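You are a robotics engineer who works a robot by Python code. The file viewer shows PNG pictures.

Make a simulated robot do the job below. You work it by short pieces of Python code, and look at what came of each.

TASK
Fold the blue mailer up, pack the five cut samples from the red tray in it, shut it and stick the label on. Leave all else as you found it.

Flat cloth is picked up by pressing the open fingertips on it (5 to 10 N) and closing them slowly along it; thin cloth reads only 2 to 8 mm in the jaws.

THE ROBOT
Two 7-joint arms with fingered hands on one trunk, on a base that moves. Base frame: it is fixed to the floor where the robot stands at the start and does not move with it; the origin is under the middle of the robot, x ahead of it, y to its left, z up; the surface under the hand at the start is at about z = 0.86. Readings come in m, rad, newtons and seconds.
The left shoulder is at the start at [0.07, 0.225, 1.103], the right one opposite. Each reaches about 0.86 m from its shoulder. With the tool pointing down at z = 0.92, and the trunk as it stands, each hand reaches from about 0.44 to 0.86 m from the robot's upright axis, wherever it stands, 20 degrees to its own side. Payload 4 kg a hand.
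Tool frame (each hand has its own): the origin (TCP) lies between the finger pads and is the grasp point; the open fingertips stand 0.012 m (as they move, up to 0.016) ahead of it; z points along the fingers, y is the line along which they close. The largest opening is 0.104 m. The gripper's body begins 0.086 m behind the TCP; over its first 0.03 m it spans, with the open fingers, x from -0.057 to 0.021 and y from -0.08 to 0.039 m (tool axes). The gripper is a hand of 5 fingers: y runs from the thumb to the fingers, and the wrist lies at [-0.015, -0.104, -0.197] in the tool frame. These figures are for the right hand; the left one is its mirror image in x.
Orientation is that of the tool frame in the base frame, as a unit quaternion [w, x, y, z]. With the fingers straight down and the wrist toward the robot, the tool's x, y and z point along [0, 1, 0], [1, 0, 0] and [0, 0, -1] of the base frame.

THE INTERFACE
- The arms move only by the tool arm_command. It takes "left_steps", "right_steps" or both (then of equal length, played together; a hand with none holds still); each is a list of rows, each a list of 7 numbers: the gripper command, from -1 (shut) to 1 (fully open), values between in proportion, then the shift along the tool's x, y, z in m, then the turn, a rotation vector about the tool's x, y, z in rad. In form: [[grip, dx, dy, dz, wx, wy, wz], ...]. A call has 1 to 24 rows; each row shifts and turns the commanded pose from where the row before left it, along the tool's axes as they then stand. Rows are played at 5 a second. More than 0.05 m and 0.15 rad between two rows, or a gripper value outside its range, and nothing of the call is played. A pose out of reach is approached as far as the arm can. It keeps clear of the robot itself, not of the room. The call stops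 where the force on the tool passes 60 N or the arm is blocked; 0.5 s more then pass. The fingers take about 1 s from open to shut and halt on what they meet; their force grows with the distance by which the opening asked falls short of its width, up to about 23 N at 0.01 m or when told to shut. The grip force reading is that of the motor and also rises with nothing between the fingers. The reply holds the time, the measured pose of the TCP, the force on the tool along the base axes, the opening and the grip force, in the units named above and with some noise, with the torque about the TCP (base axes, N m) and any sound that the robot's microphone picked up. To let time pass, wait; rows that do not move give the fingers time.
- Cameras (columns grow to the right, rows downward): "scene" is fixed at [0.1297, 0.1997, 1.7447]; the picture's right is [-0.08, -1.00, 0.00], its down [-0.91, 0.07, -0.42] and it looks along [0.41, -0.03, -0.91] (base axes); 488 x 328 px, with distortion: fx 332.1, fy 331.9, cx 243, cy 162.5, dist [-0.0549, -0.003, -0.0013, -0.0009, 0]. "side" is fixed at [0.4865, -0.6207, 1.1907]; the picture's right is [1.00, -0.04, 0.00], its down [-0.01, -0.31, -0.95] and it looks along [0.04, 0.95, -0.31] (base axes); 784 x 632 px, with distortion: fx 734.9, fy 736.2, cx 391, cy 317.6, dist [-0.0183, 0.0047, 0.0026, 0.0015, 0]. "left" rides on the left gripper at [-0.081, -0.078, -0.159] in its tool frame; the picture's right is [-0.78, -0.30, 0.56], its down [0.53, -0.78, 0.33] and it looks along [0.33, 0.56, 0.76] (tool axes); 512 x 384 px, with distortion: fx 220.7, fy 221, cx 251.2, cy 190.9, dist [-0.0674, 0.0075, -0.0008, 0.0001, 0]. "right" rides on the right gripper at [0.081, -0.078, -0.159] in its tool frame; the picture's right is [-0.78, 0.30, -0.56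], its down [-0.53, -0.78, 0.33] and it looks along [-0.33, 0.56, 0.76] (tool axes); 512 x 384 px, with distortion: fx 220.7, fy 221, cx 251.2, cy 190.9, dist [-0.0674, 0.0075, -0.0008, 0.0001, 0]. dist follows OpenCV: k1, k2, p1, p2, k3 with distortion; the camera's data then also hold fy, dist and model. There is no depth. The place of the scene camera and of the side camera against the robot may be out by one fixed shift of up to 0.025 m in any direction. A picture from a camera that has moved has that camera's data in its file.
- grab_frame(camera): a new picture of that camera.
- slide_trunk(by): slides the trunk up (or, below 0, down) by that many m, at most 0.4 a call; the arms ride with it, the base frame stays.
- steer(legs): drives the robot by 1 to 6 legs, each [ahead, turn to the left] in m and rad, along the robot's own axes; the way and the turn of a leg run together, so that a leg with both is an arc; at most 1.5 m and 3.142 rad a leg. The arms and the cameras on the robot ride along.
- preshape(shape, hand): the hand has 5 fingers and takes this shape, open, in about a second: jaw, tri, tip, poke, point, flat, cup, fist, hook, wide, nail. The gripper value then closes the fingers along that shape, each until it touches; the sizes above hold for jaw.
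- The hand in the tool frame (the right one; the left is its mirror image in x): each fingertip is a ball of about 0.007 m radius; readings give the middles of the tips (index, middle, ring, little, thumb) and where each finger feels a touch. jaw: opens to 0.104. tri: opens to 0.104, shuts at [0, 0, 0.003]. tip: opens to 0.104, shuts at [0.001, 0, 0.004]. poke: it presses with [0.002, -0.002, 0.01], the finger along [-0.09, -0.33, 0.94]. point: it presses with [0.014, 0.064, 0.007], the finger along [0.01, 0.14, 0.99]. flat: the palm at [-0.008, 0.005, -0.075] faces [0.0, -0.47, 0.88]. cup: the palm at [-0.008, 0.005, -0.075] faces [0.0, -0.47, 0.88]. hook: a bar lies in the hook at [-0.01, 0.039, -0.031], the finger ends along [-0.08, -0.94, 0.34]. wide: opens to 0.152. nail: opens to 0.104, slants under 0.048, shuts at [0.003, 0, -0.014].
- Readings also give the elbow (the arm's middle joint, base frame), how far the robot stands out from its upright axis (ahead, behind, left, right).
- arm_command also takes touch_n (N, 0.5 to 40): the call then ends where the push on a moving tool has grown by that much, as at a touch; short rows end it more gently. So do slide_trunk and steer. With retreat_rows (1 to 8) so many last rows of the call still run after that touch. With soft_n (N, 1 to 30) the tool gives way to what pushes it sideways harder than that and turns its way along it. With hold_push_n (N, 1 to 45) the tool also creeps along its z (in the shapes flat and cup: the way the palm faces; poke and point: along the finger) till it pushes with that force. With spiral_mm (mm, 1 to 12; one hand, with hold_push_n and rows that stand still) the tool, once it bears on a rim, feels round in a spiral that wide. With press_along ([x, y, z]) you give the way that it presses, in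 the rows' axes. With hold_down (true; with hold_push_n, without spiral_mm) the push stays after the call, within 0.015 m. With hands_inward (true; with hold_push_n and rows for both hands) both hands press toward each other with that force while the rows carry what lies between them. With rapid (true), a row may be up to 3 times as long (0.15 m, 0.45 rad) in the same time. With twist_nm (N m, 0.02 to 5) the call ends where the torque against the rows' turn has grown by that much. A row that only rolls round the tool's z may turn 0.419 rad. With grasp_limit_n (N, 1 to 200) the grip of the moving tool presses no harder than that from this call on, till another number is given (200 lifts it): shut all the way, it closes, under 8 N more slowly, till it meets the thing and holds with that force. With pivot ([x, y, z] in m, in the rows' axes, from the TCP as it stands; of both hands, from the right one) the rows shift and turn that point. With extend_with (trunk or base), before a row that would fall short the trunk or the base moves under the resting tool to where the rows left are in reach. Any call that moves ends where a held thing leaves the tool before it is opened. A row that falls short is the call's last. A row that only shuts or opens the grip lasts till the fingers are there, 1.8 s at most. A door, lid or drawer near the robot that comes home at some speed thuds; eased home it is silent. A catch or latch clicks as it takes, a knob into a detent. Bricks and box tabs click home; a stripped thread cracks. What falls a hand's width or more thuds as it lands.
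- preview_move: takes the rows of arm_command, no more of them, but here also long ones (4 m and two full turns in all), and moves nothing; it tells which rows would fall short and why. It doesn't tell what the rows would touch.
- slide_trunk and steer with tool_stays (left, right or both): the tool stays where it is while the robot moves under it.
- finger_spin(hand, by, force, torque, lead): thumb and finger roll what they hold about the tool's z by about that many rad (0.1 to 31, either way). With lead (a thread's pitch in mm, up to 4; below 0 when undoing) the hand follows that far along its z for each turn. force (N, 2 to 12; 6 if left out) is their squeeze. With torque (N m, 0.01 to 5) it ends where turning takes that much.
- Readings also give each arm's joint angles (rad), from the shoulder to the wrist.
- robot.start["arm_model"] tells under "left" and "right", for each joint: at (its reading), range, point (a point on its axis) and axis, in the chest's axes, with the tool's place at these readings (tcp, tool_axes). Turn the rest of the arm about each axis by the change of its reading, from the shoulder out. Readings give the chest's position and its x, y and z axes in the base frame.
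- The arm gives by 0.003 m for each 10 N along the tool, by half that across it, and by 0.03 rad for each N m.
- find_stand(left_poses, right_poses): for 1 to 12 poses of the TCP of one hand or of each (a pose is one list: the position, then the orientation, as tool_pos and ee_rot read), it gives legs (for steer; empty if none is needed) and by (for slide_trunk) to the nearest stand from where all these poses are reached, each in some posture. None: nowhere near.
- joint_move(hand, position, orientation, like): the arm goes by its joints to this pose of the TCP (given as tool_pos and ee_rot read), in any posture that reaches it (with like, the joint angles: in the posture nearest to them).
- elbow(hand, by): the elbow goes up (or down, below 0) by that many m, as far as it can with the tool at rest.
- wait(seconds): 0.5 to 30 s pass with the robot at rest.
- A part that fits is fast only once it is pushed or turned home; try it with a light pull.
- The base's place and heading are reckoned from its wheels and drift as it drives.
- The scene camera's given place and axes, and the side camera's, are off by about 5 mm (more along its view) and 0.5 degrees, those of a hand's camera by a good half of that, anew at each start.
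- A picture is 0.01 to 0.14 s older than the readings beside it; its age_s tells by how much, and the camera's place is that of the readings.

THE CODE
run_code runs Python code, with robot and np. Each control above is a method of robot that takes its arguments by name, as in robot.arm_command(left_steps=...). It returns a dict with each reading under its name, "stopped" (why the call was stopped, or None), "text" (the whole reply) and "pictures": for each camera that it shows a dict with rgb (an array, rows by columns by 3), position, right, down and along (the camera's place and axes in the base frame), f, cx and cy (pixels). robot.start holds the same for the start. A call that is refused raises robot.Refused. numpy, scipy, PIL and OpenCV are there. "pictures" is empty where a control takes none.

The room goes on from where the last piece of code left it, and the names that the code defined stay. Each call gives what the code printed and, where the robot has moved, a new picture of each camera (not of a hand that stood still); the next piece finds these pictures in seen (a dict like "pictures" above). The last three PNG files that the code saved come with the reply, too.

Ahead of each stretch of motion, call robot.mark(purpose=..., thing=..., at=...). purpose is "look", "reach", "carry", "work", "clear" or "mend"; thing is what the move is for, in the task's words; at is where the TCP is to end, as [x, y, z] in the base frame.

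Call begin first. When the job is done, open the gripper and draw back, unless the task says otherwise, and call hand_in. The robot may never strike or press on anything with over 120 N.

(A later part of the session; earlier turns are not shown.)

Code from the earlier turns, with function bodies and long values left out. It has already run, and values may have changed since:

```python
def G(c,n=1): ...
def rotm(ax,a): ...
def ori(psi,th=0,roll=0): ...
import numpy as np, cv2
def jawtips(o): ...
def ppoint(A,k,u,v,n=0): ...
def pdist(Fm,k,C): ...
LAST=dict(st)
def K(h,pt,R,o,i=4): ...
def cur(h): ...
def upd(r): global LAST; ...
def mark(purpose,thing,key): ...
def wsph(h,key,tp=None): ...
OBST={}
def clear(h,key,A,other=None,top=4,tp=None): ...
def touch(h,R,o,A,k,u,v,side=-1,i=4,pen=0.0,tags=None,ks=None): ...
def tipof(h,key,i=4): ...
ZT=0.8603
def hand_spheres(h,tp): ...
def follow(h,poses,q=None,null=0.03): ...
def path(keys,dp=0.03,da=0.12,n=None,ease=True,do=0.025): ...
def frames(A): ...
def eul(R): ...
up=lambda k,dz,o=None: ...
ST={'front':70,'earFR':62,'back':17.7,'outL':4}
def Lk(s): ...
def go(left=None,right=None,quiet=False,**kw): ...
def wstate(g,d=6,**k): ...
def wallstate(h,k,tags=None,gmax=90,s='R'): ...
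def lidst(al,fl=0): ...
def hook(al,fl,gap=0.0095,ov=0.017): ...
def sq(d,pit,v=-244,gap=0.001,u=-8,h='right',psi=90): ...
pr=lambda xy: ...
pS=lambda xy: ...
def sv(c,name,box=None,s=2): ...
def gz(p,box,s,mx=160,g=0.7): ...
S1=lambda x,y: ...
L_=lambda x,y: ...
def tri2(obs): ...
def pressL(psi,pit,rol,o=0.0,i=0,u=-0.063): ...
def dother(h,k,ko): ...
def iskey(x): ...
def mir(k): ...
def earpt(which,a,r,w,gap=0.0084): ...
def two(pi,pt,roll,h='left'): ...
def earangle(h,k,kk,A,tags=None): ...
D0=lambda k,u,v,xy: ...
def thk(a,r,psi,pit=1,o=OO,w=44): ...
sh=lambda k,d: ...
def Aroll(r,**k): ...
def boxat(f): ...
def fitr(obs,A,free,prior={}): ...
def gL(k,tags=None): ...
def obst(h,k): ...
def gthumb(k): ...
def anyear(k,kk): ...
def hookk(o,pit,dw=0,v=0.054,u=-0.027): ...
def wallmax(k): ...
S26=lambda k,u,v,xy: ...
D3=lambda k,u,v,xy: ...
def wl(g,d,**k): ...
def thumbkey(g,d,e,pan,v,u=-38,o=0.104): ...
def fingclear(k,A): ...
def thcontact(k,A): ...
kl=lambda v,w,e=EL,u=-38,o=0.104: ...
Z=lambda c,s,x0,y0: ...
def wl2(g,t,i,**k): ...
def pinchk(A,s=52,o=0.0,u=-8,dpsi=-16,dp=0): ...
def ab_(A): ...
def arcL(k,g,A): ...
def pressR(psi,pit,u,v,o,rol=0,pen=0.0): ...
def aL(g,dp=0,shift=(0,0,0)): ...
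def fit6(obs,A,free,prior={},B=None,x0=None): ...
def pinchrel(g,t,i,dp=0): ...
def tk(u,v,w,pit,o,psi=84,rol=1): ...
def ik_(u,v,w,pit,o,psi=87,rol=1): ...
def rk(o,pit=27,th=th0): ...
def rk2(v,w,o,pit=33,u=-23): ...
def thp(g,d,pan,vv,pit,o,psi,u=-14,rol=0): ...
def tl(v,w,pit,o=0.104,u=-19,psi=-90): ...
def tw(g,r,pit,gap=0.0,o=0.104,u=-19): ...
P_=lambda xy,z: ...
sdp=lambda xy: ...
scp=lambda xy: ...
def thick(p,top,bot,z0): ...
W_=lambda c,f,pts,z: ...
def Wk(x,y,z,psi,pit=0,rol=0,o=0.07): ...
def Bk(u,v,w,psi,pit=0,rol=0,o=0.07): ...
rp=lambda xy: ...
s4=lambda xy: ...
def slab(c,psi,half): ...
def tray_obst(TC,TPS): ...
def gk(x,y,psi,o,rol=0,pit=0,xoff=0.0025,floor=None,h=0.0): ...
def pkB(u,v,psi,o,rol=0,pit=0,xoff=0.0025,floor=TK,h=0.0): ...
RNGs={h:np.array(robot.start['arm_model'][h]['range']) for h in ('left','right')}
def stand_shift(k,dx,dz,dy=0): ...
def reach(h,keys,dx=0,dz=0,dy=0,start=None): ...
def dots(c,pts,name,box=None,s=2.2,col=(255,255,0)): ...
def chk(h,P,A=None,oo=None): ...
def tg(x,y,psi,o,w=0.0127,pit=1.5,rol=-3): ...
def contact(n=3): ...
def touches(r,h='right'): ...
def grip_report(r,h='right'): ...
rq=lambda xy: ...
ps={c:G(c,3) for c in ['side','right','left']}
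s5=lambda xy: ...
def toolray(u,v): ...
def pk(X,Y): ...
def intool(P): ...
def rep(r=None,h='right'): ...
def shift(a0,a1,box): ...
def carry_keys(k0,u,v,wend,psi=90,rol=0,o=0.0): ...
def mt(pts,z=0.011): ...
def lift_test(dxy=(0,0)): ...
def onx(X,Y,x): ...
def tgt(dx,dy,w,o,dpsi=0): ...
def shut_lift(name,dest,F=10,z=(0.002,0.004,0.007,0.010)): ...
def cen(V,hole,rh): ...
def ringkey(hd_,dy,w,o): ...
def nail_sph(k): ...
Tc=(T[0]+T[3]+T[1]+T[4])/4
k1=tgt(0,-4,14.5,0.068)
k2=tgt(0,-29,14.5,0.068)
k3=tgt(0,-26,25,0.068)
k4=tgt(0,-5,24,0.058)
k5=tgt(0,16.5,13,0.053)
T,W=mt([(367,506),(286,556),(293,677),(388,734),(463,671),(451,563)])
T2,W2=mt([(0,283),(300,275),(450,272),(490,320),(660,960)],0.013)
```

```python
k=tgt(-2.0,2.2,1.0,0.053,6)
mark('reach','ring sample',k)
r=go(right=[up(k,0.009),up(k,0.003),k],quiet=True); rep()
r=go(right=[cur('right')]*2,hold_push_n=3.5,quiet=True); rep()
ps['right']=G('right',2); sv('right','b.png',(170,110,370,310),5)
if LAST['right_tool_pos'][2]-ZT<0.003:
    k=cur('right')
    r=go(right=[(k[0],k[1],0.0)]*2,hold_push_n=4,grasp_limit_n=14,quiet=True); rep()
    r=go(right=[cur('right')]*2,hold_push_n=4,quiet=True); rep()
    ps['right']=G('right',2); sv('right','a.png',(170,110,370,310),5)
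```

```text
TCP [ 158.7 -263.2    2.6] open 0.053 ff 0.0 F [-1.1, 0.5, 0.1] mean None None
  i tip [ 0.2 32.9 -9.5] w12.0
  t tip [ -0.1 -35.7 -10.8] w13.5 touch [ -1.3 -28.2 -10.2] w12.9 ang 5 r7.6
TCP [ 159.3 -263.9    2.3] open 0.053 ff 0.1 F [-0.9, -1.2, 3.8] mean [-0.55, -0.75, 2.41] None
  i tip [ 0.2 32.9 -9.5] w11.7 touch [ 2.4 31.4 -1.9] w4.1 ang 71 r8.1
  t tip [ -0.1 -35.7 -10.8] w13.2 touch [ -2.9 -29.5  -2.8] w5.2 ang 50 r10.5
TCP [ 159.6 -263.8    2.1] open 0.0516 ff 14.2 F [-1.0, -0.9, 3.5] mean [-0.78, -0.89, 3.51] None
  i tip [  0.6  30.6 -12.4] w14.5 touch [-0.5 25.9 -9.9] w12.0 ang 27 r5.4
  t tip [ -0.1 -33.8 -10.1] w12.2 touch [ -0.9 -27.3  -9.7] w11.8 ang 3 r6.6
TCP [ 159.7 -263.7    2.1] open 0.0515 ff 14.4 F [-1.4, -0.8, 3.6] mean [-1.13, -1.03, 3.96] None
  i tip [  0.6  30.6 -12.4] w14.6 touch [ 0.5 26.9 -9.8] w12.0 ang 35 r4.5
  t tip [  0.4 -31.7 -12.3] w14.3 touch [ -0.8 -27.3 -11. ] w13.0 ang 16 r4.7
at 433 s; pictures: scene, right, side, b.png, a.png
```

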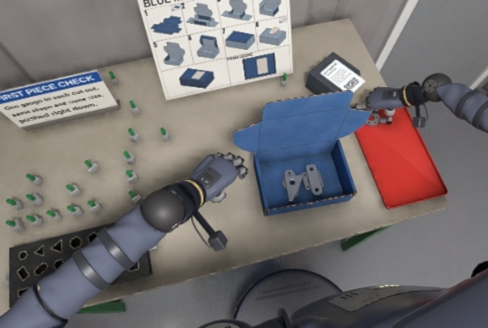

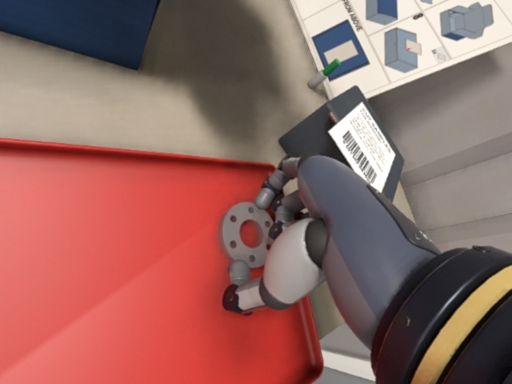

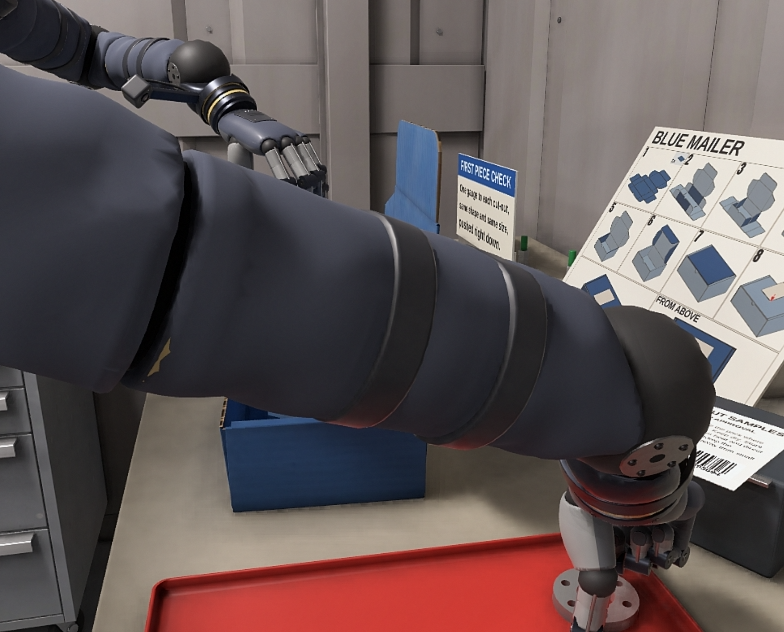

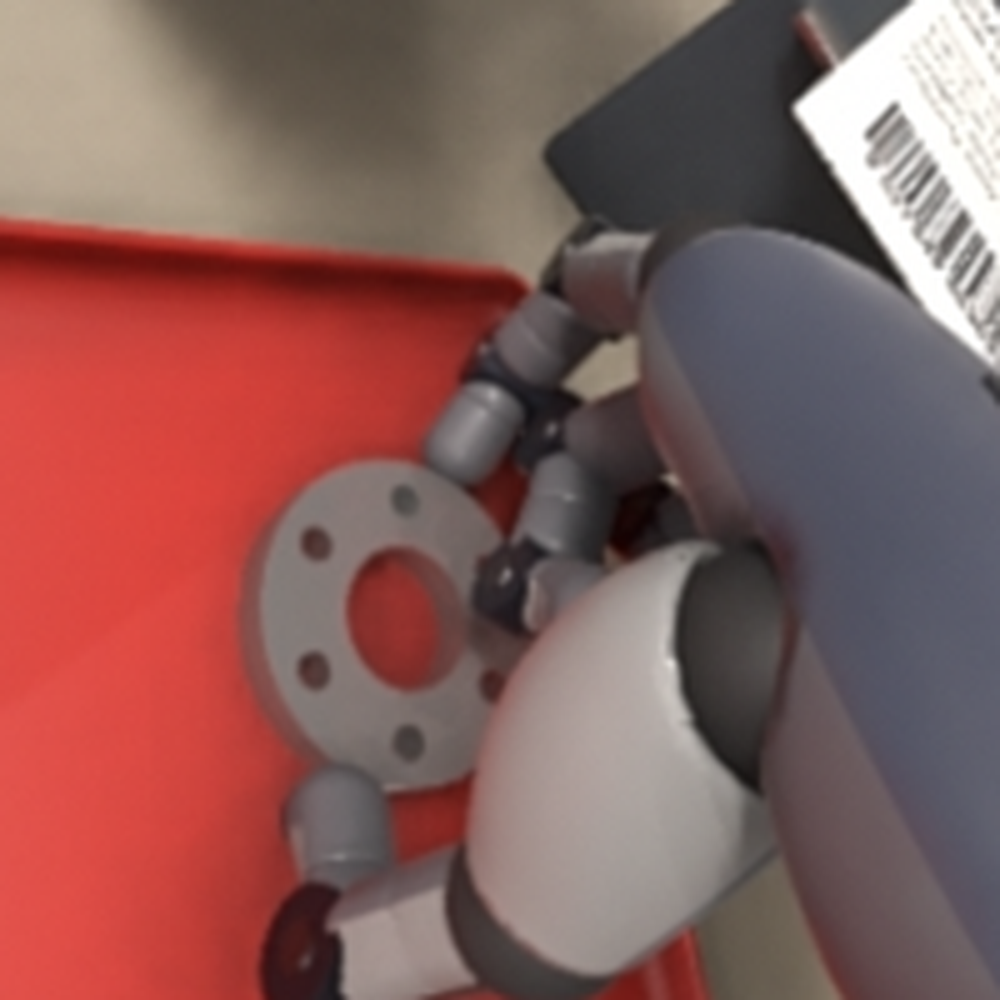

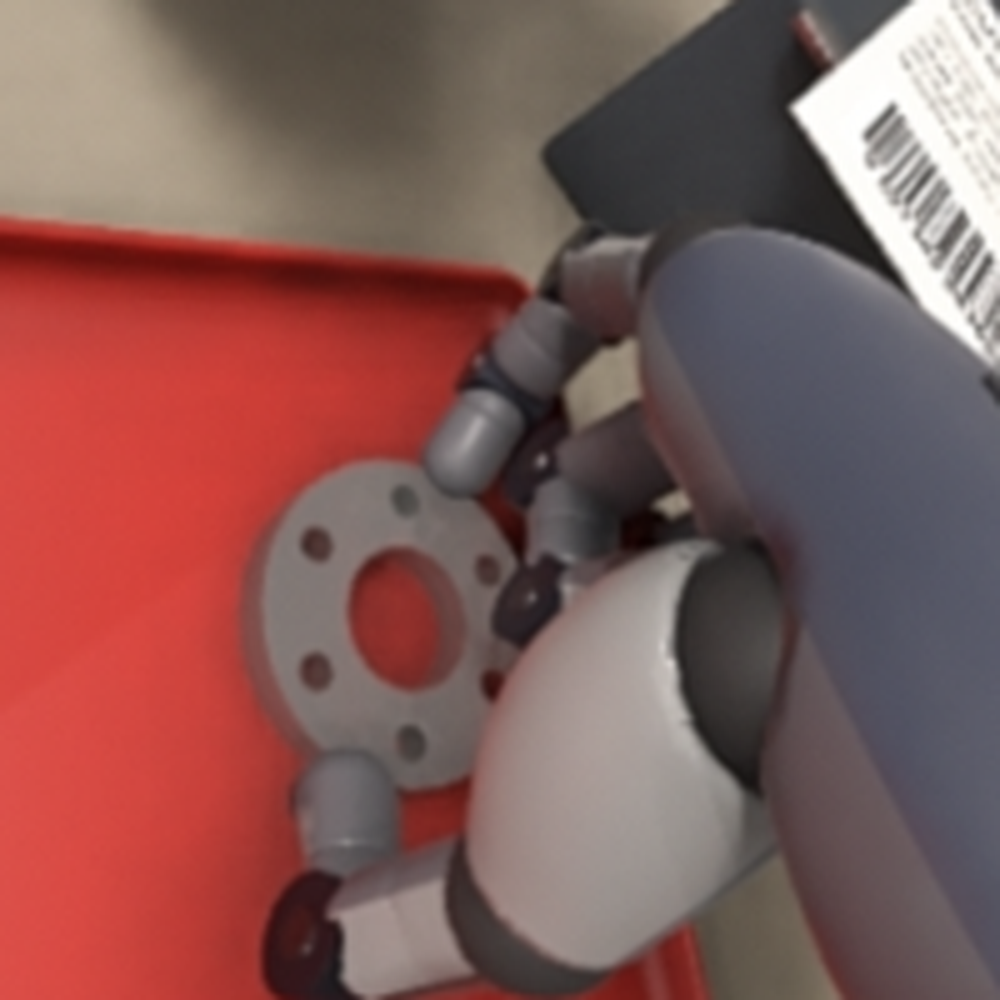

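```python
r=go(right=[cur('right')]*3,hold_push_n=8,grasp_limit_n=6,quiet=True); rep()
r=go(right=[cur('right')]*2,hold_push_n=6,grasp_limit_n=14,quiet=True); rep()
ps['right']=G('right',2); sv('right','a.png',(170,110,370,310),5)
```

```text
TCP [ 159.6 -262.6   -0.6] open 0.0507 ff 6.4 F [-0.9, -1.2, 6.3] mean [-0.56, -0.82, 5.75] None
  i tip [  0.7  31.7 -12.2] w11.7 touch [ -0.9  25.9 -11.8] w11.3 ang 4 r6.0
  t tip [  0.  -32.4 -11.8] w11.1 touch [ -1.2 -28.1  -8.9] w8.2 ang 33 r5.3
TCP [ 159.8 -262.7   -0.8] open 0.0507 ff 14.4 F [-0.9, -0.7, 5.8] mean [-0.6, -0.64, 6.19] None
  i tip [  0.8  30.2 -12.1] w11.3 touch [  0.   26.  -11.8] w11.0 ang 4 r4.3
  t tip [  0.  -32.4 -11.8] w11.0 touch [ -0.7 -28.2 -11.9] w11.1 ang -2 r4.3
at 435 s; pictures: scene, side, a.png
```

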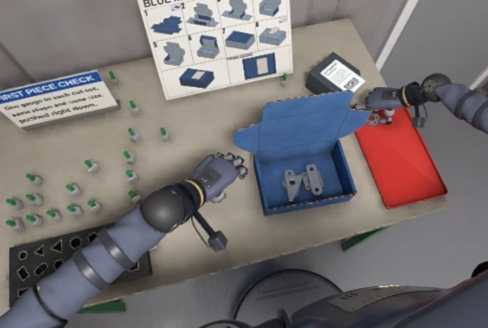

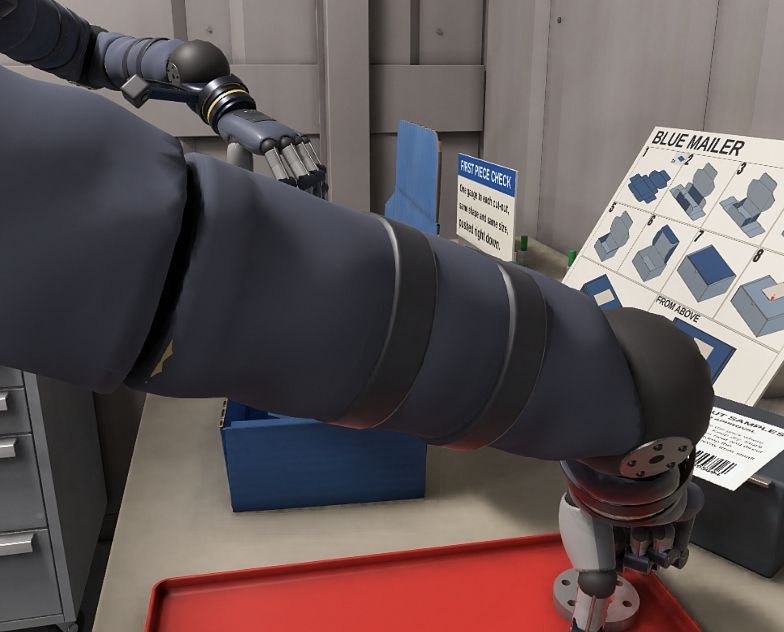

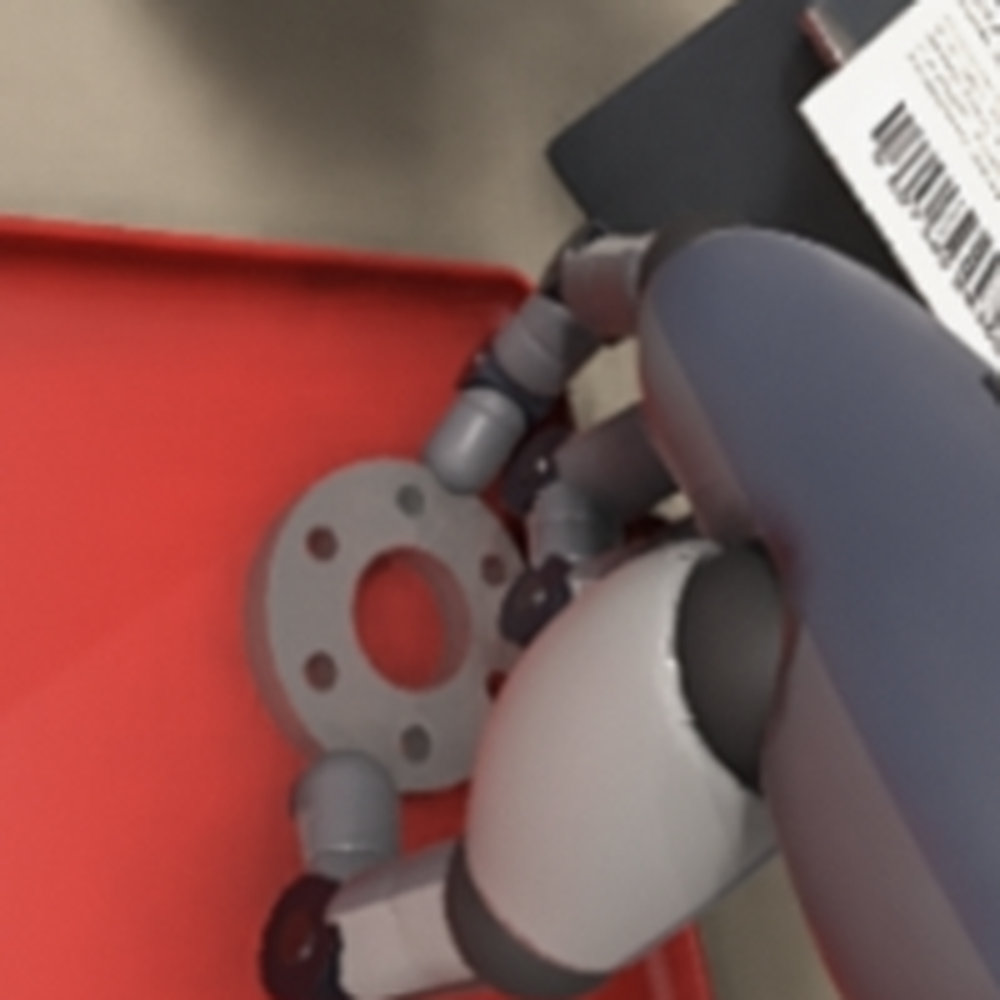

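```python
k=cur('right'); ks=[(k[0]+np.array([-a*0.15,-a*0.1,a]),k[1],0.0) for a in (0.003,0.006,0.009,0.012,0.016)]
mark('carry','ring sample',Bk(0,0,14,90))
r=go(right=ks+[ks[-1]],quiet=True); rep()
a0=G('right',2)['rgb'].astype(np.float32).mean(2); r=upd(robot.wait(seconds=0.8)); rep()
ps['right']=G('right',2); a1=ps['right']['rgb'].astype(np.float32).mean(2)
print('creep px',shift(a0,a1,(226,210,262,262)))
sv('right','a.png',(170,110,370,310),5)
k0=cur('right')
keys=[k0,(k0[0]+[-0.016,-0.012,0.024],k0[1],0.0),Bk(75,-290,78,66,0,0,0.0),Bk(2,-228,100,76,0,0,0.0),Bk(-8,-130,110,87,0,0,0.0),Bk(-3,-24,102,90,0,0,0.0),Bk(0,0,66,90,0,0,0.0),Bk(0,0,18,90,0,0,0.0)]
P=path(keys,dp=0.025); print(len(P))
for k in P:
    W,Rr=nail_sph((k[0],k[1],0.052)); print(np.round(k[0]*1e3),clear('right',(k[0],k[1],0.085),ST,other=cur('left'),top=2),'label %.0f'%((OBST['label'](W)-Rr).min()*1e3))
```

```text
TCP [ 158.1 -265.1   12.3] open 0.0507 ff 13.6 F [-0.5, 0.7, -1.4] mean None None
  i tip [  0.5  31.7 -11.8] w24.1 touch [-2.1 26.7 -6. ] w18.3 ang 46 r8.1
  t tip [  1.4 -31.6 -12.3] w24.6 touch [ -0.2 -26.8 -10.6] w22.9 ang 19 r5.3
TCP [ 158.1 -265.1   12.3] open 0.0507 ff 14.3 F [-0.6, 0.3, -0.7] mean [-0.38, -0.08, -1.02] None
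  i tip [  0.5  31.7 -11.8] w24.1 touch [-2.3 26.9 -6.1] w18.4 ang 46 r8.0
  t tip [  1.4 -31.6 -12.3] w24.6 touch [  0.2 -25.8 -11.3] w23.6 ang 10 r6.0
creep px [-0.    0.01]
22
[ 151. -272.   22.] tray/ring3 0 table/middle3 8 label 26
[ 137. -280.   40.] tray/ring3 21 table/middle3 26 label 38
[ 118. -285.   55.] tray/index3 41 table/middle3 41 label 58
[  98. -288.   67.] tray/index3 52 table/middle3 54 label 82
[  76. -290.   78.] tray/index3 61 flapR/index1 63 label 107
[  54. -284.   85.] flapR/middle1 53 tray/index3 65 label 130
[  34. -271.   91.] flapR/middle1 41 flapR/middle3 54 label 142
[  17. -254.   95.] flapR/ring1 36 flapR/little3 41 label 154
[   4. -234.   99.] flapR/little2 25 flapR/little3 25 label 164
[  -1. -210.  103.] flapR/little2 20 flapR/little3 21 label 172
[  -5. -186.  106.] topR/index3 22 outR/index3 22 label 182
[  -7. -162.  109.] topR/middle3 18 inR/middle3 20 label 193
[  -8. -138.  110.] topR/middle3 30 inR/middle3 30 label 205
[  -8. -113.  110.] flapR/palm 31 lid/palm 32 label 218
[ -7. -89. 109.] topR/thumb3 29 outR/thumb3 30 label 220
[ -6. -64. 107.] topR/thumb3 21 outR/thumb3 23 label 225
[ -4. -40. 105.] topR/thumb3 24 inR/thumb3 24 label 232
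[ -2. -17.  98.] lid/palm 25 lid/little3 30 label 240
[-0. -3. 79.] lid/palm 22 tuck/wrist 25 label 243
[ 0.  0. 55.] lid/palm 20 tuck/wrist 23 label 241
[ 0.  0. 30.] base/middle3 14 table/middle3 17 label 239
[ 0.  0. 18.] base/middle3 2 table/middle3 5 label 239
at 437 s; pictures: scene, right, side, a.png
```

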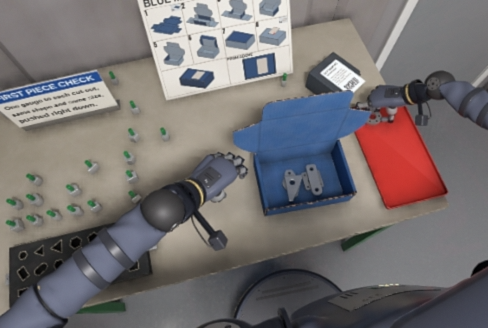

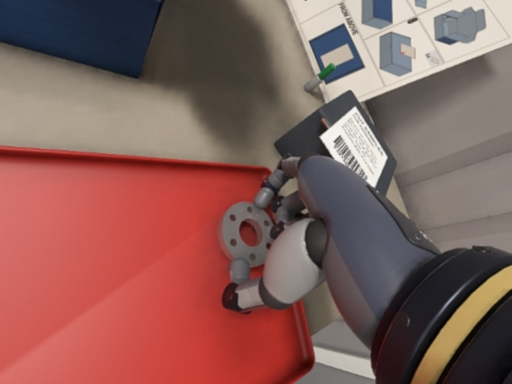

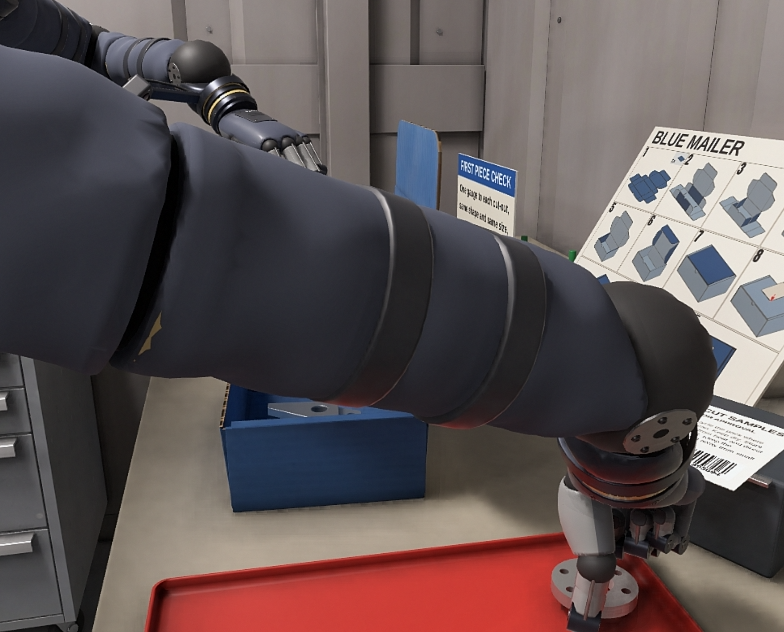

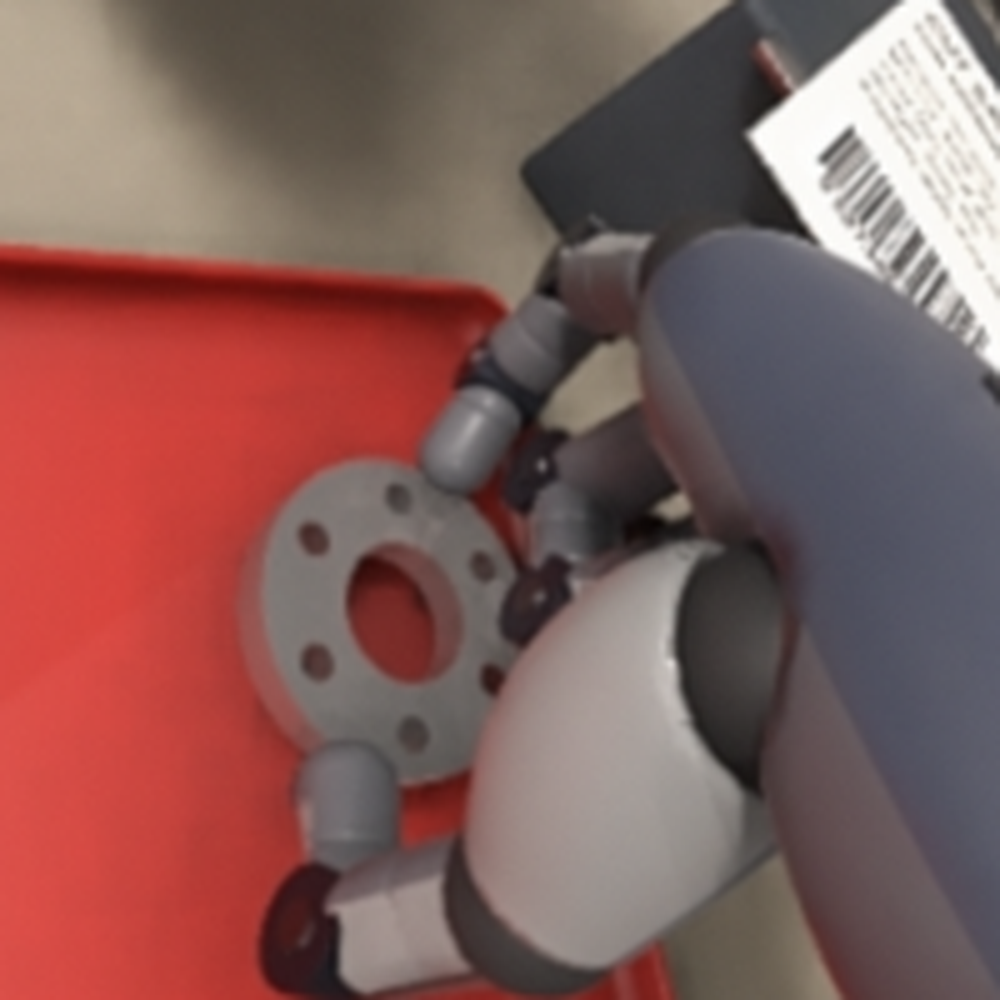

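```python
keys[-3:]=[Bk(-5,-8,102,90,0,0,0.0),Bk(-5,20,66,90,0,0,0.0),Bk(-5,21,18,90,0,0,0.0)]
P=path(keys,dp=0.025); print(len(P),chk('right',P,oo=0.085))
mark('carry','ring sample',keys[-1])
r=go(right=P,quiet=True); rep()
ps['right']=G('right',2); sv('right','a.png',(170,110,370,310),5)
```

```text
23 min 18 mm topR at row 11/23
TCP [-6.3 22.9 18.5] open 0.0505 ff 13.6 F [-0.3, -0.9, 2.0] mean None None
  i tip [  0.5  31.7 -11.8] w30.2 touch [-1.8 27.2 -6.1] w24.5 ang 48 r7.6
  t tip [  1.4 -31.6 -12.3] w30.9 touch [ -0.3 -26.6  -9.6] w28.2 ang 27 r5.9
at 442 s; pictures: scene, right, side, a.png
```

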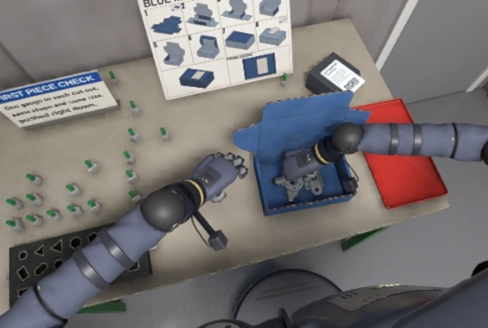

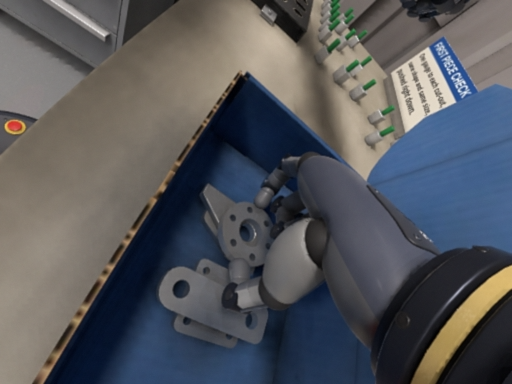

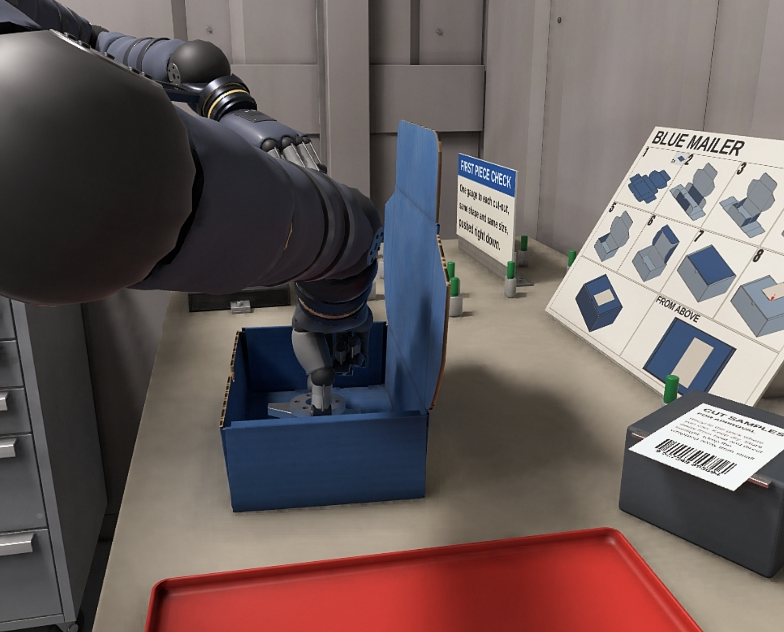

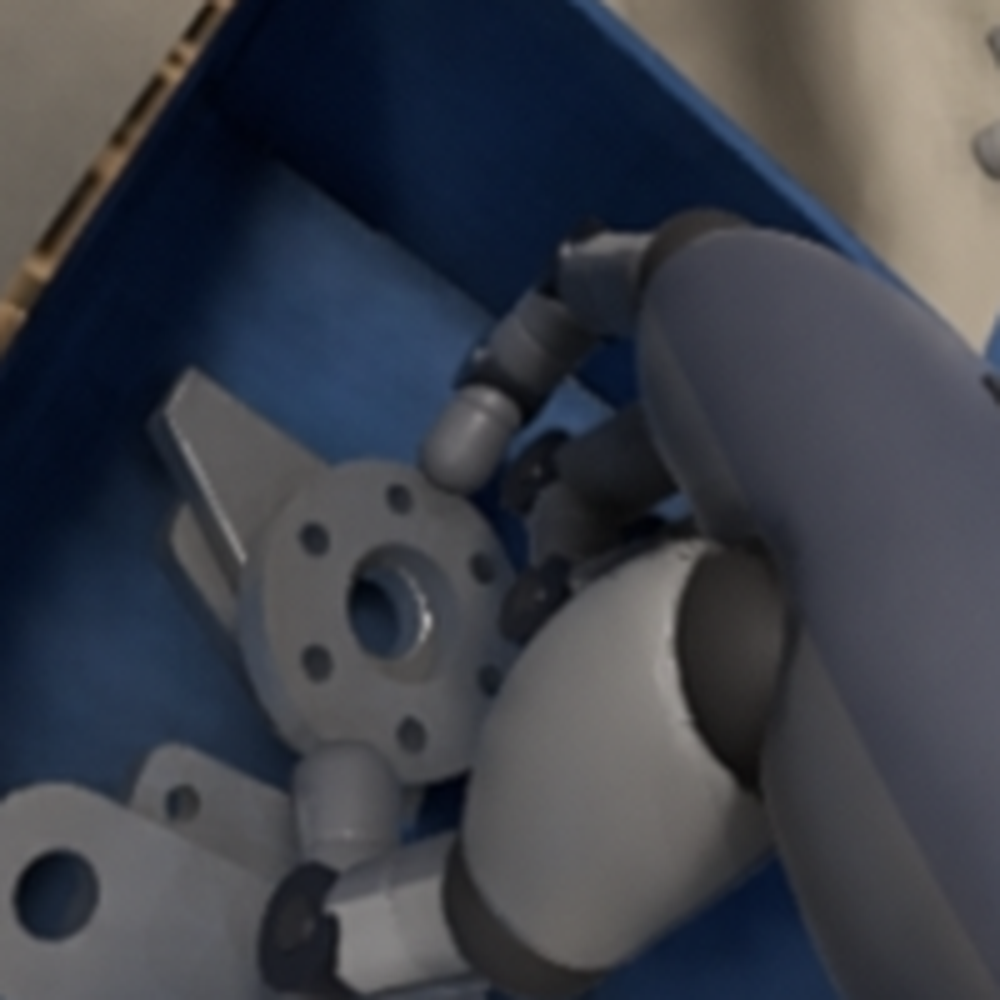

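```python
print(np.round(ppoint(ST,'lid',150,0)*1e3,1),np.round(ppoint(ST,'lid',299,0)*1e3,1),np.round(ppoint(ST,'tuck',366,0)*1e3,1))
print(np.round(jawtips(0.104)*1e3,1)); print(np.round(jawtips(0.003)*1e3,1))
C,Rr,T=hand_spheres('right',jawtips(0.003))
for c_,r_,t_ in zip(C,Rr,T):
    if t_[:5] in ('index','thumb') or not t_[-1].isdigit(): print(t_,np.round(c_*1e3),round(r_*1e3,1),end='; ')
print(); print(RNGs['left'])
```

```text
[77.6  0.  74.4] [ 85.4   0.  223.2] [ 88.9   0.  290.1]
[[  6.  59.   3.]
 [-11.  59.   4.]
 [-28.  60.   0.]
 [-43.  57. -19.]
 [  0. -59.   2.]]
[[  6.    8.5   4. ]
 [-11.    8.5   4. ]
 [-27.    9.5   0. ]
 [-42.   11.4 -12.2]
 [  0.   -8.5   3. ]]
index1 [ 12.  32. -82.] 9.5; index1 [ 11.  31. -74.] 9.4; index1 [ 11.  29. -66.] 9.3; index1 [ 10.  28. -58.] 9.2; index1 [ 10.  27. -50.] 9.2; index1 [  9.  26. -43.] 9.1; index1 [  9.  24. -35.] 9.0; index2 [  9.  24. -35.] 9.0; index2 [  8.  23. -30.] 8.8; index2 [  8.  21. -25.] 8.6; index2 [  8.  19. -21.] 8.4; index2 [  7.  18. -16.] 8.2; index2 [  7.  16. -11.] 8.0; index3 [  7.  16. -11.] 7.5; index3 [ 7. 15. -9.] 7.4; index3 [ 7. 14. -6.] 7.3; index3 [ 7. 12. -4.] 7.2; index3 [ 6. 11. -1.] 7.2; index3 [ 6. 10.  1.] 7.1; index3 [6. 8. 4.] 7.0; thumb1 [  7. -24. -99.] 14.0; thumb1 [  6. -25. -91.] 13.5; thumb1 [  6. -26. -83.] 13.0; thumb1 [  5. -26. -76.] 12.5; thumb1 [  5. -27. -68.] 12.0; thumb1 [  4. -28. -60.] 11.5; thumb1 [  4. -29. -52.] 11.0; thumb2 [  4. -29. -52.] 9.0; thumb2 [  4. -28. -48.] 8.9; thumb2 [  3. -27. -43.] 8.9; thumb2 [  3. -26. -39.] 8.8; thumb2 [  3. -25. -34.] 8.8; thumb2 [  2. -24. -30.] 8.7; thumb2 [  2. -22. -25.] 8.6; thumb2 [  2. -21. -21.] 8.6; thumb2 [  1. -20. -16.] 8.5; thumb3 [  1. -20. -16.] 8.0; thumb3 [  1. -19. -14.] 7.9; thumb3 [  1. -17. -12.]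 7.8; thumb3 [  1. -16.  -9.] 7.6; thumb3 [  1. -14.  -7.] 7.5; thumb3 [  1. -13.  -4.] 7.4; thumb3 [  0. -11.  -2.] 7.2; thumb3 [  0. -10.   1.] 7.1; thumb3 [ 0. -8.  3.] 7.0; palm [   1.  -35. -119.] 19.0; palm [   2.  -23. -113.] 17.8; palm [   4.  -11. -107.] 16.6; palm [   5.    1. -100.] 15.4; palm [  7.  13. -94.] 14.2; palm [  8.  25. -88.] 13.0; palm [ -11.  -35. -119.] 19.0; palm [ -10.  -23. -113.] 17.8; palm [ -10.  -11. -107.] 16.6; palm [  -9.    1. -100.] 15.4; palm [ -9.  13. -94.] 14.2; palm [ -8.  25. -88.] 13.0; palm [ -22.  -35. -119.] 19.0; palm [ -23.  -23. -113.] 17.8; palm [ -24.  -11. -107.] 16.6; palm [ -24.    1. -100.] 15.4; palm [-24.  13. -94.] 14.2; palm [-25.  25. -88.] 13.0; palm [ -34.  -35. -119.] 19.0; palm [ -36.  -23. -113.] 17.8; palm [ -37.  -11. -107.] 16.6; palm [ -39.    1. -100.] 15.4; palm [-40.  13. -94.] 14.2; palm [-42.  25. -88.] 13.0; flange [  12.  -71. -153.] 13.0; flange [  12.  -59. -137.] 13.0; flange [   8.  -60. -161.] 13.0; flange [   8.  -48. -145.] 13.0; flange [  -1.  -52. -167.] 13.0; flange [  -1.  -40. -151.] 13.0; flange [ -15.  -49. -169.] 13.0; flange [ -15.  -37. -153.] 13.0; flange [ -28.  -52. -167.] 13.0; flange [ -28.  -40. -151.] 13.0; flange [ -38.  -60. -161.] 13.0; flange [ -38.  -48. -145.] 13.0; flange [ -42.  -71. -153.] 13.0; flange [ -42.  -59. -137.] 13.0; flange [ -38.  -82. -145.] 13.0; flange [ -38.  -70. -129.] 13.0; flange [ -29.  -90. -139.] 13.0; flange [ -29.  -78. -123.] 13.0; flange [ -15.  -92. -137.] 13.0; flange [ -15.  -80. -121.] 13.0; flange [  -2.  -90. -139.] 13.0; flange [  -2.  -78. -123.] 13.0; flange [   8.  -82. -145.] 13.0; flange [   8.  -70. -129.] 13.0; wrist [ -15. -104. -197.] 47.0; cam [  85.  -83. -166.] 21.0; cam [  20.  -70. -155.] 7.0; cam [  34.  -73. -158.]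 7.0; cam [  48.  -75. -160.] 7.0; cam [  61.  -78. -162.] 7.0; cam [  75.  -80. -165.] 7.0; index3 [ 2. 12. 12.] 1.1; index3 [ 6. 12. 12.] 1.1; index3 [ 9. 12. 12.] 1.1; thumb3 [ -4. -12.  11.] 1.1; thumb3 [ -0. -12.  11.] 1.1; thumb3 [  3. -12.  11.] 1.1; palm [ -46.  -15. -103.] 13.0; palm [-47.   0. -94.] 13.0; 
[[-1.1519  2.9671]
 [-0.4014  2.5656]
 [-2.5656  2.5656]
 [ 0.0349  2.5133]
 [-2.8623  2.8623]
 [-2.0071  2.0071]
 [-3.002   3.002 ]]
at 442 s; pictures: none, as the robot has not moved
```

```python
SG={'left':1,'right':-1}; FL={'left':'flapL','right':'flapR'}
def pin_key(h,o=0.0,dw=0,v=30,pit=20): 
    p=ppoint(ST,'tuck',347,SG[h]*v); return (p+[0,0,dw/1e3],ori(-SG[h]*10,pit,0),o)
def pull_key(h,b,d=47,r=106,o=0.104,pen=0.0,psi=None,pit=20):
    A=dict(ST); A[FL[h]]=b; psi=(SG[h]*np.interp(b,[0,60,120],[-8,0,12])) if psi is None else psi
    return touch(h,ori(psi,pit,0),o,A,FL[h],150+r,SG[h]*(107+d),side=-1,i=0,pen=pen,tags=['index3']),A
for h,ot in (('left','right'),('right','left')):
    kp=pin_key(ot,0.003); print('pin',ot,np.round(kp[0]*1e3))
    for b in (0,30,60,90,118):
        k,A=pull_key(h,b); print(b,np.round(k[0]*1e3),clear(h,k,A,other=kp,top=4))
    break
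def tuck_key(h,th,pit,o=0.0,v=30,A0=None,yaw=0,dw=0):
    A=dict(A0 or ST); A['tuck']=th; p=ppoint(A,'tuck',347,SG[h]*v)
    R=rotm([0,1,0],-np.radians(pit-20))@ori(-SG[h]*10,20,0); R=R@rotm([0,1,0],np.radians(yaw))
    return (p+[0,0,dw/1e3],R,o),A
A1=dict(ST,flapL=55,flapR=55)
for th,pit in ((0,20),(0,40),(0,50),(0,60),(20,70),(60,75),(90,75),(112,78)):
    k,A=tuck_key('left',th,pit,0.003,A0=A1); C,Rr,T=wsph('left',k); d=pdist(frames(A),'tuck',C)[0]-Rr
    print(th,pit,np.round(k[0]*1e3),eul(k[1]),{t:round(d[T==t].min()*1e3,1) for t in ('index3','index2','middle3','middle2','ring3','ring2','thumb3','thumb2')})
```

```text
pin right [ 88. -30. 271.]
0 [ 45. 168. 162.] flapL/index2 -6 flapL/index3 -0 lid/index2 38 lid/index3 40
30 [ 18. 166. 163.] flapL/index2 -4 flapL/index3 -0 lid/index3 43 lid/index2 43
60 [ -7. 149. 165.] flapL/index2 -2 flapL/index3 -0 lid/index3 39 lid/index2 45
90 [-21. 118. 165.] flapL/index2 -1 flapL/index3 -0 lid/index3 36 lid/index2 47
118 [-19.  87. 165.] flapL/index3 -0 flapL/index2 0 lid/index3 34 lid/middle2 41
0 20 [ 88.  30. 271.] [-10.  20.  -0.] {'index3': np.float64(-0.2), 'index2': np.float64(-0.5), 'middle3': np.float64(2.8), 'middle2': np.float64(9.8), 'ring3': np.float64(4.9), 'ring2': np.float64(10.5), 'thumb3': np.float64(-1.8), 'thumb2': np.float64(15.1)}
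0 40 [ 88.  30. 271.] [-9.4 39.7  3.4] {'index3': np.float64(-6.0), 'index2': np.float64(-6.5), 'middle3': np.float64(2.2), 'middle2': np.float64(3.5), 'ring3': np.float64(2.7), 'ring2': np.float64(4.3), 'thumb3': np.float64(-4.3), 'thumb2': np.float64(16.1)}
0 50 [ 88.  30. 271.] [-8.7 49.6  5. ] {'index3': np.float64(-8.5), 'index2': np.float64(-9.0), 'middle3': np.float64(0.2), 'middle2': np.float64(0.5), 'ring3': np.float64(-0.2), 'ring2': np.float64(2.0), 'thumb3': np.float64(-5.7), 'thumb2': np.float64(15.4)}
0 60 [ 88.  30. 271.] [-7.7 59.6  6.4] {'index3': np.float64(-8.5), 'index2': np.float64(-5.7), 'middle3': np.float64(-2.8), 'middle2': np.float64(-1.7), 'ring3': np.float64(-3.4), 'ring2': np.float64(0.9), 'thumb3': np.float64(-7.3), 'thumb2': np.float64(13.9)}
20 70 [ 71.  30. 269.] [-6.5 69.6  7.6] {'index3': np.float64(-8.5), 'index2': np.float64(-9.0), 'middle3': np.float64(0.2), 'middle2': np.float64(0.5), 'ring3': np.float64(-0.2), 'ring2': np.float64(2.0), 'thumb3': np.float64(-5.7), 'thumb2': np.float64(15.4)}
60 75 [ 45.  30. 249.] [-5.8 74.6  8.2] {'index3': np.float64(-0.3), 'index2': np.float64(1.1), 'middle3': np.float64(2.7), 'middle2': np.float64(11.1), 'ring3': np.float64(5.2), 'ring2': np.float64(12.2), 'thumb3': np.float64(-1.3), 'thumb2': np.float64(14.4)}
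90 75 [ 38.  30. 226.] [-5.8 74.6  8.2] {'index3': np.float64(-1.9), 'index2': np.float64(7.5), 'middle3': np.float64(0.6), 'middle2': np.float64(15.3), 'ring3': np.float64(4.8), 'ring2': np.float64(18.1), 'thumb3': np.float64(0.4), 'thumb2': np.float64(6.5)}
112 78 [ 40.  30. 208.] [-5.3 77.6  8.5] {'index3': np.float64(-3.9), 'index2': np.float64(9.3), 'middle3': np.float64(-2.1), 'middle2': np.float64(14.6), 'ring3': np.float64(2.6), 'ring2': np.float64(18.1), 'thumb3': np.float64(-0.3), 'thumb2': np.float64(0.7)}
at 442 s; pictures: none, as the robot has not moved
```

```python
def corner_key(h,A,psi,pit,rol,rt=108,dt=45,pen_t=0.0,pen_i=0.0,rel=True):
    "thumb on the flap's outer face, index on the lid's back; psi,pit,rol mirrored for the right hand; pit is about the box's v axis"
    s=SG[h]; Fm=frames(A); R=rotm([0,1,0],-np.radians(pit))@ori(-s*psi,0,s*rol)
    nf=-Fm[FL[h]][0][:,2]; nl=-Fm['lid'][0][:,2]; pt=ppoint(A,FL[h],150+rt,s*(107+dt))+nf*(0.0084-pen_t); pl=ppoint(A,'lid',250,0)
    os_=np.arange(0.01,0.1041,0.0005); g=[(tipof(h,K(h,pt,R,o,4),0)-pl)@nl-(0.0084-pen_i) for o in os_]
    o=float(np.interp(0,g,os_)); return K(h,pt,R,o,4)
def nontip(h,k,A):
    C,Rr,T=wsph(h,k); Fm=frames(A); out=[]
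    for p_ in ('lid','tuck',FL[h],'outL','outR','topL','topR','front','back'):
        d=pdist(Fm,p_,C)[0]-Rr
        m=~(((T=='thumb3')&(p_==FL[h]))|((T=='index3')&(p_=='lid')))
        i=np.argmin(np.where(m,d,9)); out.append((d[i],p_,T[i]))
    out.sort(); return out
for lid in (-2.5,25,52):
    A=dict(ST,lid=lid,flapL=90,flapR=90,tuck=55); res=[]
    for psi in (25,38,50):
        for pit in (-10,0,10,20,30):
            for rol in (-30,-15,0,15,30):
                k=corner_key('left',A,psi,pit+lid*0.7,rol); o=nontip('left',k,A); res.append((o[0][0],psi,pit,rol,k[2],o[0][1:],np.round(k[0]*1e3)))
    res.sort(key=lambda a:-a[0]); print(lid)
    for x in res[:8]: print('  %.1f'%(x[0]*1e3),*x[1:4],'o %.3f'%x[4],*x[5:])
```

```text
-2.5
  8.7 38 0 -30 o 0.058 ('lid', np.str_('index2')) [ 68.  94. 186.]
  7.9 50 -10 -30 o 0.076 ('flapL', np.str_('thumb2')) [ 68.  82. 180.]
  7.5 50 0 -30 o 0.076 ('lid', np.str_('index2')) [ 68.  82. 186.]
  7.4 38 -10 -30 o 0.059 ('lid', np.str_('middle3')) [ 68.  94. 181.]
  6.4 25 10 -30 o 0.049 ('lid', np.str_('index2')) [ 67. 103. 191.]
  6.4 38 -10 -15 o 0.059 ('flapL', np.str_('thumb2')) [ 67.  93. 181.]
  6.4 38 0 -15 o 0.059 ('lid', np.str_('index2')) [ 67.  94. 186.]
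  6.3 25 0 -30 o 0.048 ('lid', np.str_('middle3')) [ 67. 104. 186.]
25
  8.3 38 10 -30 o 0.058 ('lid', np.str_('index2')) [ 17.  94. 169.]
  7.9 50 0 -30 o 0.076 ('flapL', np.str_('thumb2')) [ 20.  82. 165.]
  7.7 38 0 -30 o 0.058 ('lid', np.str_('middle3')) [ 19.  94. 165.]
  7.4 50 -10 -30 o 0.079 ('flapL', np.str_('thumb2')) [ 22.  81. 160.]
  7.0 50 10 -30 o 0.076 ('lid', np.str_('index2')) [ 17.  82. 170.]
  6.6 25 10 -30 o 0.048 ('lid', np.str_('middle3')) [ 16. 103. 169.]
  6.5 38 0 -15 o 0.059 ('flapL', np.str_('thumb2')) [ 19.  93. 165.]
  6.3 25 10 -15 o 0.048 ('flapL', np.str_('thumb2')) [ 16. 103. 169.]
52
  8.0 38 10 -30 o 0.058 ('lid', np.str_('middle3')) [-16.  94. 129.]
  7.9 50 10 -30 o 0.076 ('flapL', np.str_('thumb2')) [-16.  82. 129.]
  7.8 38 20 -30 o 0.059 ('lid', np.str_('index2')) [-20.  94. 132.]
  7.6 50 0 -30 o 0.078 ('flapL', np.str_('thumb2')) [-12.  81. 126.]
  6.8 25 20 -30 o 0.048 ('lid', np.str_('middle3')) [-21. 103. 131.]
  6.5 38 10 -15 o 0.059 ('flapL', np.str_('thumb2')) [-17.  94. 129.]
  6.5 50 20 -30 o 0.076 ('lid', np.str_('index2')) [-20.  81. 132.]
  6.3 25 10 -15 o 0.048 ('flapL', np.str_('thumb2')) [-17. 103. 129.]
at 442 s; pictures: none, as the robot has not moved
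```

```python
def ck(h,lid,b=90,psi=38,p0=5,rol=-12,**kw):
    A=dict(ST,lid=lid,flapL=b,flapR=b,tuck=55); return corner_key(h,A,psi,p0+0.75*lid,rol,**kw),A
for lid in (-2.5,25,52):
    kl,A=ck('left',lid); kr,_=ck('right',lid); print(lid,np.round(kl[0]*1e3),eul(kl[1]),'%.3f'%kl[2],clear('left',kl,A,other=kr,top=5),dother('left',kl,kr))
def seqs():
    S_={}
    S_['left']=[('pull0',pull_key('left',0)[0]),('pull60',pull_key('left',60)[0]),('pull118',pull_key('left',118)[0]),('pin',pin_key('left')),('t20',tuck_key('left',20,70)[0]),('t112',tuck_key('left',112,78)[0]),('c0',ck('left',-2.5)[0]),('c52',ck('left',52)[0])]
    S_['right']=[('pin',pin_key('right')),('pull0',pull_key('right',0)[0]),('pull118',pull_key('right',118)[0]),('c0',ck('right',-2.5)[0]),('c52',ck('right',52)[0])]
    return S_
S_=seqs()
for dx,dz in ((0,0),(0,0.08),(-0.06,0),(-0.11,0),(-0.11,-0.08),(-0.11,0.08)):
    print('stand',dx,dz)
    for h in S_:
        q=np.array(LAST[h+'_joint angles']); last=cur(h); out=[]
        for nm,k in S_[h]:
            kk=stand_shift(k,dx,dz); F=follow(h,path([last,kk],dp=0.03,da=0.12),q); q=F[-1][0]; last=kk
            m=np.min(np.minimum(q-RNGs[h][:,0],RNGs[h][:,1]-q)[[0,1,2,4,5,6]])
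            out.append('%s e%.3f el%.2f m%.2f'%(nm,F[-1][1],q[3],m))
        print('  ',h,' | '.join(out))
```

```text
-2.5 [ 67.  93. 189.] [-38.5   2.5 -10.1] 0.059 lid/index3 -0 flapL/thumb3 -0 lid/index2 4 flapL/thumb2 6 tuck/index2 6 (np.float64(0.1091225793527946), 'index1-index1')
25 [ 17.  93. 168.] [-39.5  18.5   3. ] 0.059 flapL/thumb3 -0 lid/index3 0 flapL/thumb2 6 lid/index2 6 tuck/index1 10 (np.float64(0.10949738131815523), 'index1-index1')
52 [-16.  93. 128.] [-36.8  34.6  15.6] 0.059 lid/index3 -0 flapL/thumb3 -0 flapL/thumb2 6 lid/index2 8 tuck/thumb1 11 (np.float64(0.10902415899644843), 'index1-index1')
stand 0 0
   left pull0 e0.000 el2.36 m0.65 | pull60 e0.001 el2.49 m0.34 | pull118 e0.000 el2.36 m0.04 | pin e0.000 el2.13 m0.24 | t20 e0.000 el2.16 m0.73 | t112 e0.000 el1.99 m0.78 | c0 e0.000 el1.98 m0.80 | c52 e0.000 el2.38 m1.22
   right pin e0.000 el2.22 m0.43 | pull0 e0.000 el2.38 m0.86 | pull118 e0.016 el2.46 m0.02 | c0 e0.000 el2.00 m0.97 | c52 e0.000 el2.40 m1.34
stand 0 0.08
   left pull0 e0.000 el2.22 m0.86 | pull60 e0.000 el2.34 m0.61 | pull118 e0.000 el2.21 m0.35 | pin e0.000 el2.09 m0.46 | t20 e0.000 el1.97 m0.73 | t112 e0.000 el1.74 m0.75 | c0 e0.000 el1.91 m1.05 | c52 e0.000 el2.16 m1.19
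   right pin e0.000 el2.18 m0.54 | pull0 e0.000 el2.23 m0.98 | pull118 e0.000 el2.31 m0.25 | c0 e0.000 el1.93 m1.11 | c52 e0.000 el2.18 m1.11
stand -0.06 0
   left pull0 e0.000 el2.17 m0.74 | pull60 e0.000 el2.32 m0.45 | pull118 e0.000 el2.21 m0.13 | pin e0.000 el1.93 m0.40 | t20 e0.000 el2.00 m0.77 | t112 e0.000 el1.86 m0.79 | c0 e0.000 el1.74 m0.98 | c52 e0.000 el2.23 m1.26
   right pin e0.000 el2.01 m0.58 | pull0 e0.000 el2.18 m0.94 | pull118 e0.000 el2.30 m0.15 | c0 e0.000 el1.76 m1.01 | c52 e0.000 el2.25 m1.40
stand -0.11 0
   left pull0 e0.000 el1.99 m0.82 | pull60 e0.000 el2.16 m0.54 | pull118 e0.000 el2.06 m0.23 | pin e0.000 el1.74 m0.54 | t20 e0.000 el1.84 m0.75 | t112 e0.000 el1.72 m0.76 | c0 e0.000 el1.52 m1.01 | c52 e0.000 el2.08 m1.22
   right pin e0.000 el1.82 m0.70 | pull0 e0.000 el2.01 m1.01 | pull118 e0.000 el2.15 m0.28 | c0 e0.000 el1.54 m1.00 | c52 e0.000 el2.10 m1.32
stand -0.11 -0.08
   left pull0 e0.000 el2.05 m0.67 | pull60 e0.000 el2.23 m0.37 | pull118 e0.000 el2.12 m0.05 | pin e0.000 el1.72 m0.49 | t20 e0.000 el1.96 m0.79 | t112 e0.000 el1.90 m0.78 | c0 e0.000 el1.53 m1.00 | c52 e0.000 el2.22 m1.19
   right pin e0.000 el1.80 m0.64 | pull0 e0.000 el2.07 m0.91 | pull118 e0.000 el2.21 m0.18 | c0 e0.000 el1.54 m0.92 | c52 e0.000 el2.24 m1.35
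stand -0.11 0.08
   left pull0 e0.000 el1.87 m1.00 | pull60 e0.000 el2.03 m0.75 | pull118 e0.000 el1.94 m0.47 | pin e0.000 el1.71 m0.59 | t20 e0.000 el1.67 m0.66 | t112 e0.000 el1.47 m0.67 | c0 e0.000 el1.44 m1.00 | c52 e0.000 el1.89 m1.13
   right pin e0.000 el1.79 m0.79 | pull0 e0.000 el1.88 m1.13 | pull118 e0.000 el2.02 m0.45 | c0 e0.000 el1.46 m1.07 | c52 e0.000 el1.91 m1.17
at 442 s; pictures: none, as the robot has not moved
```

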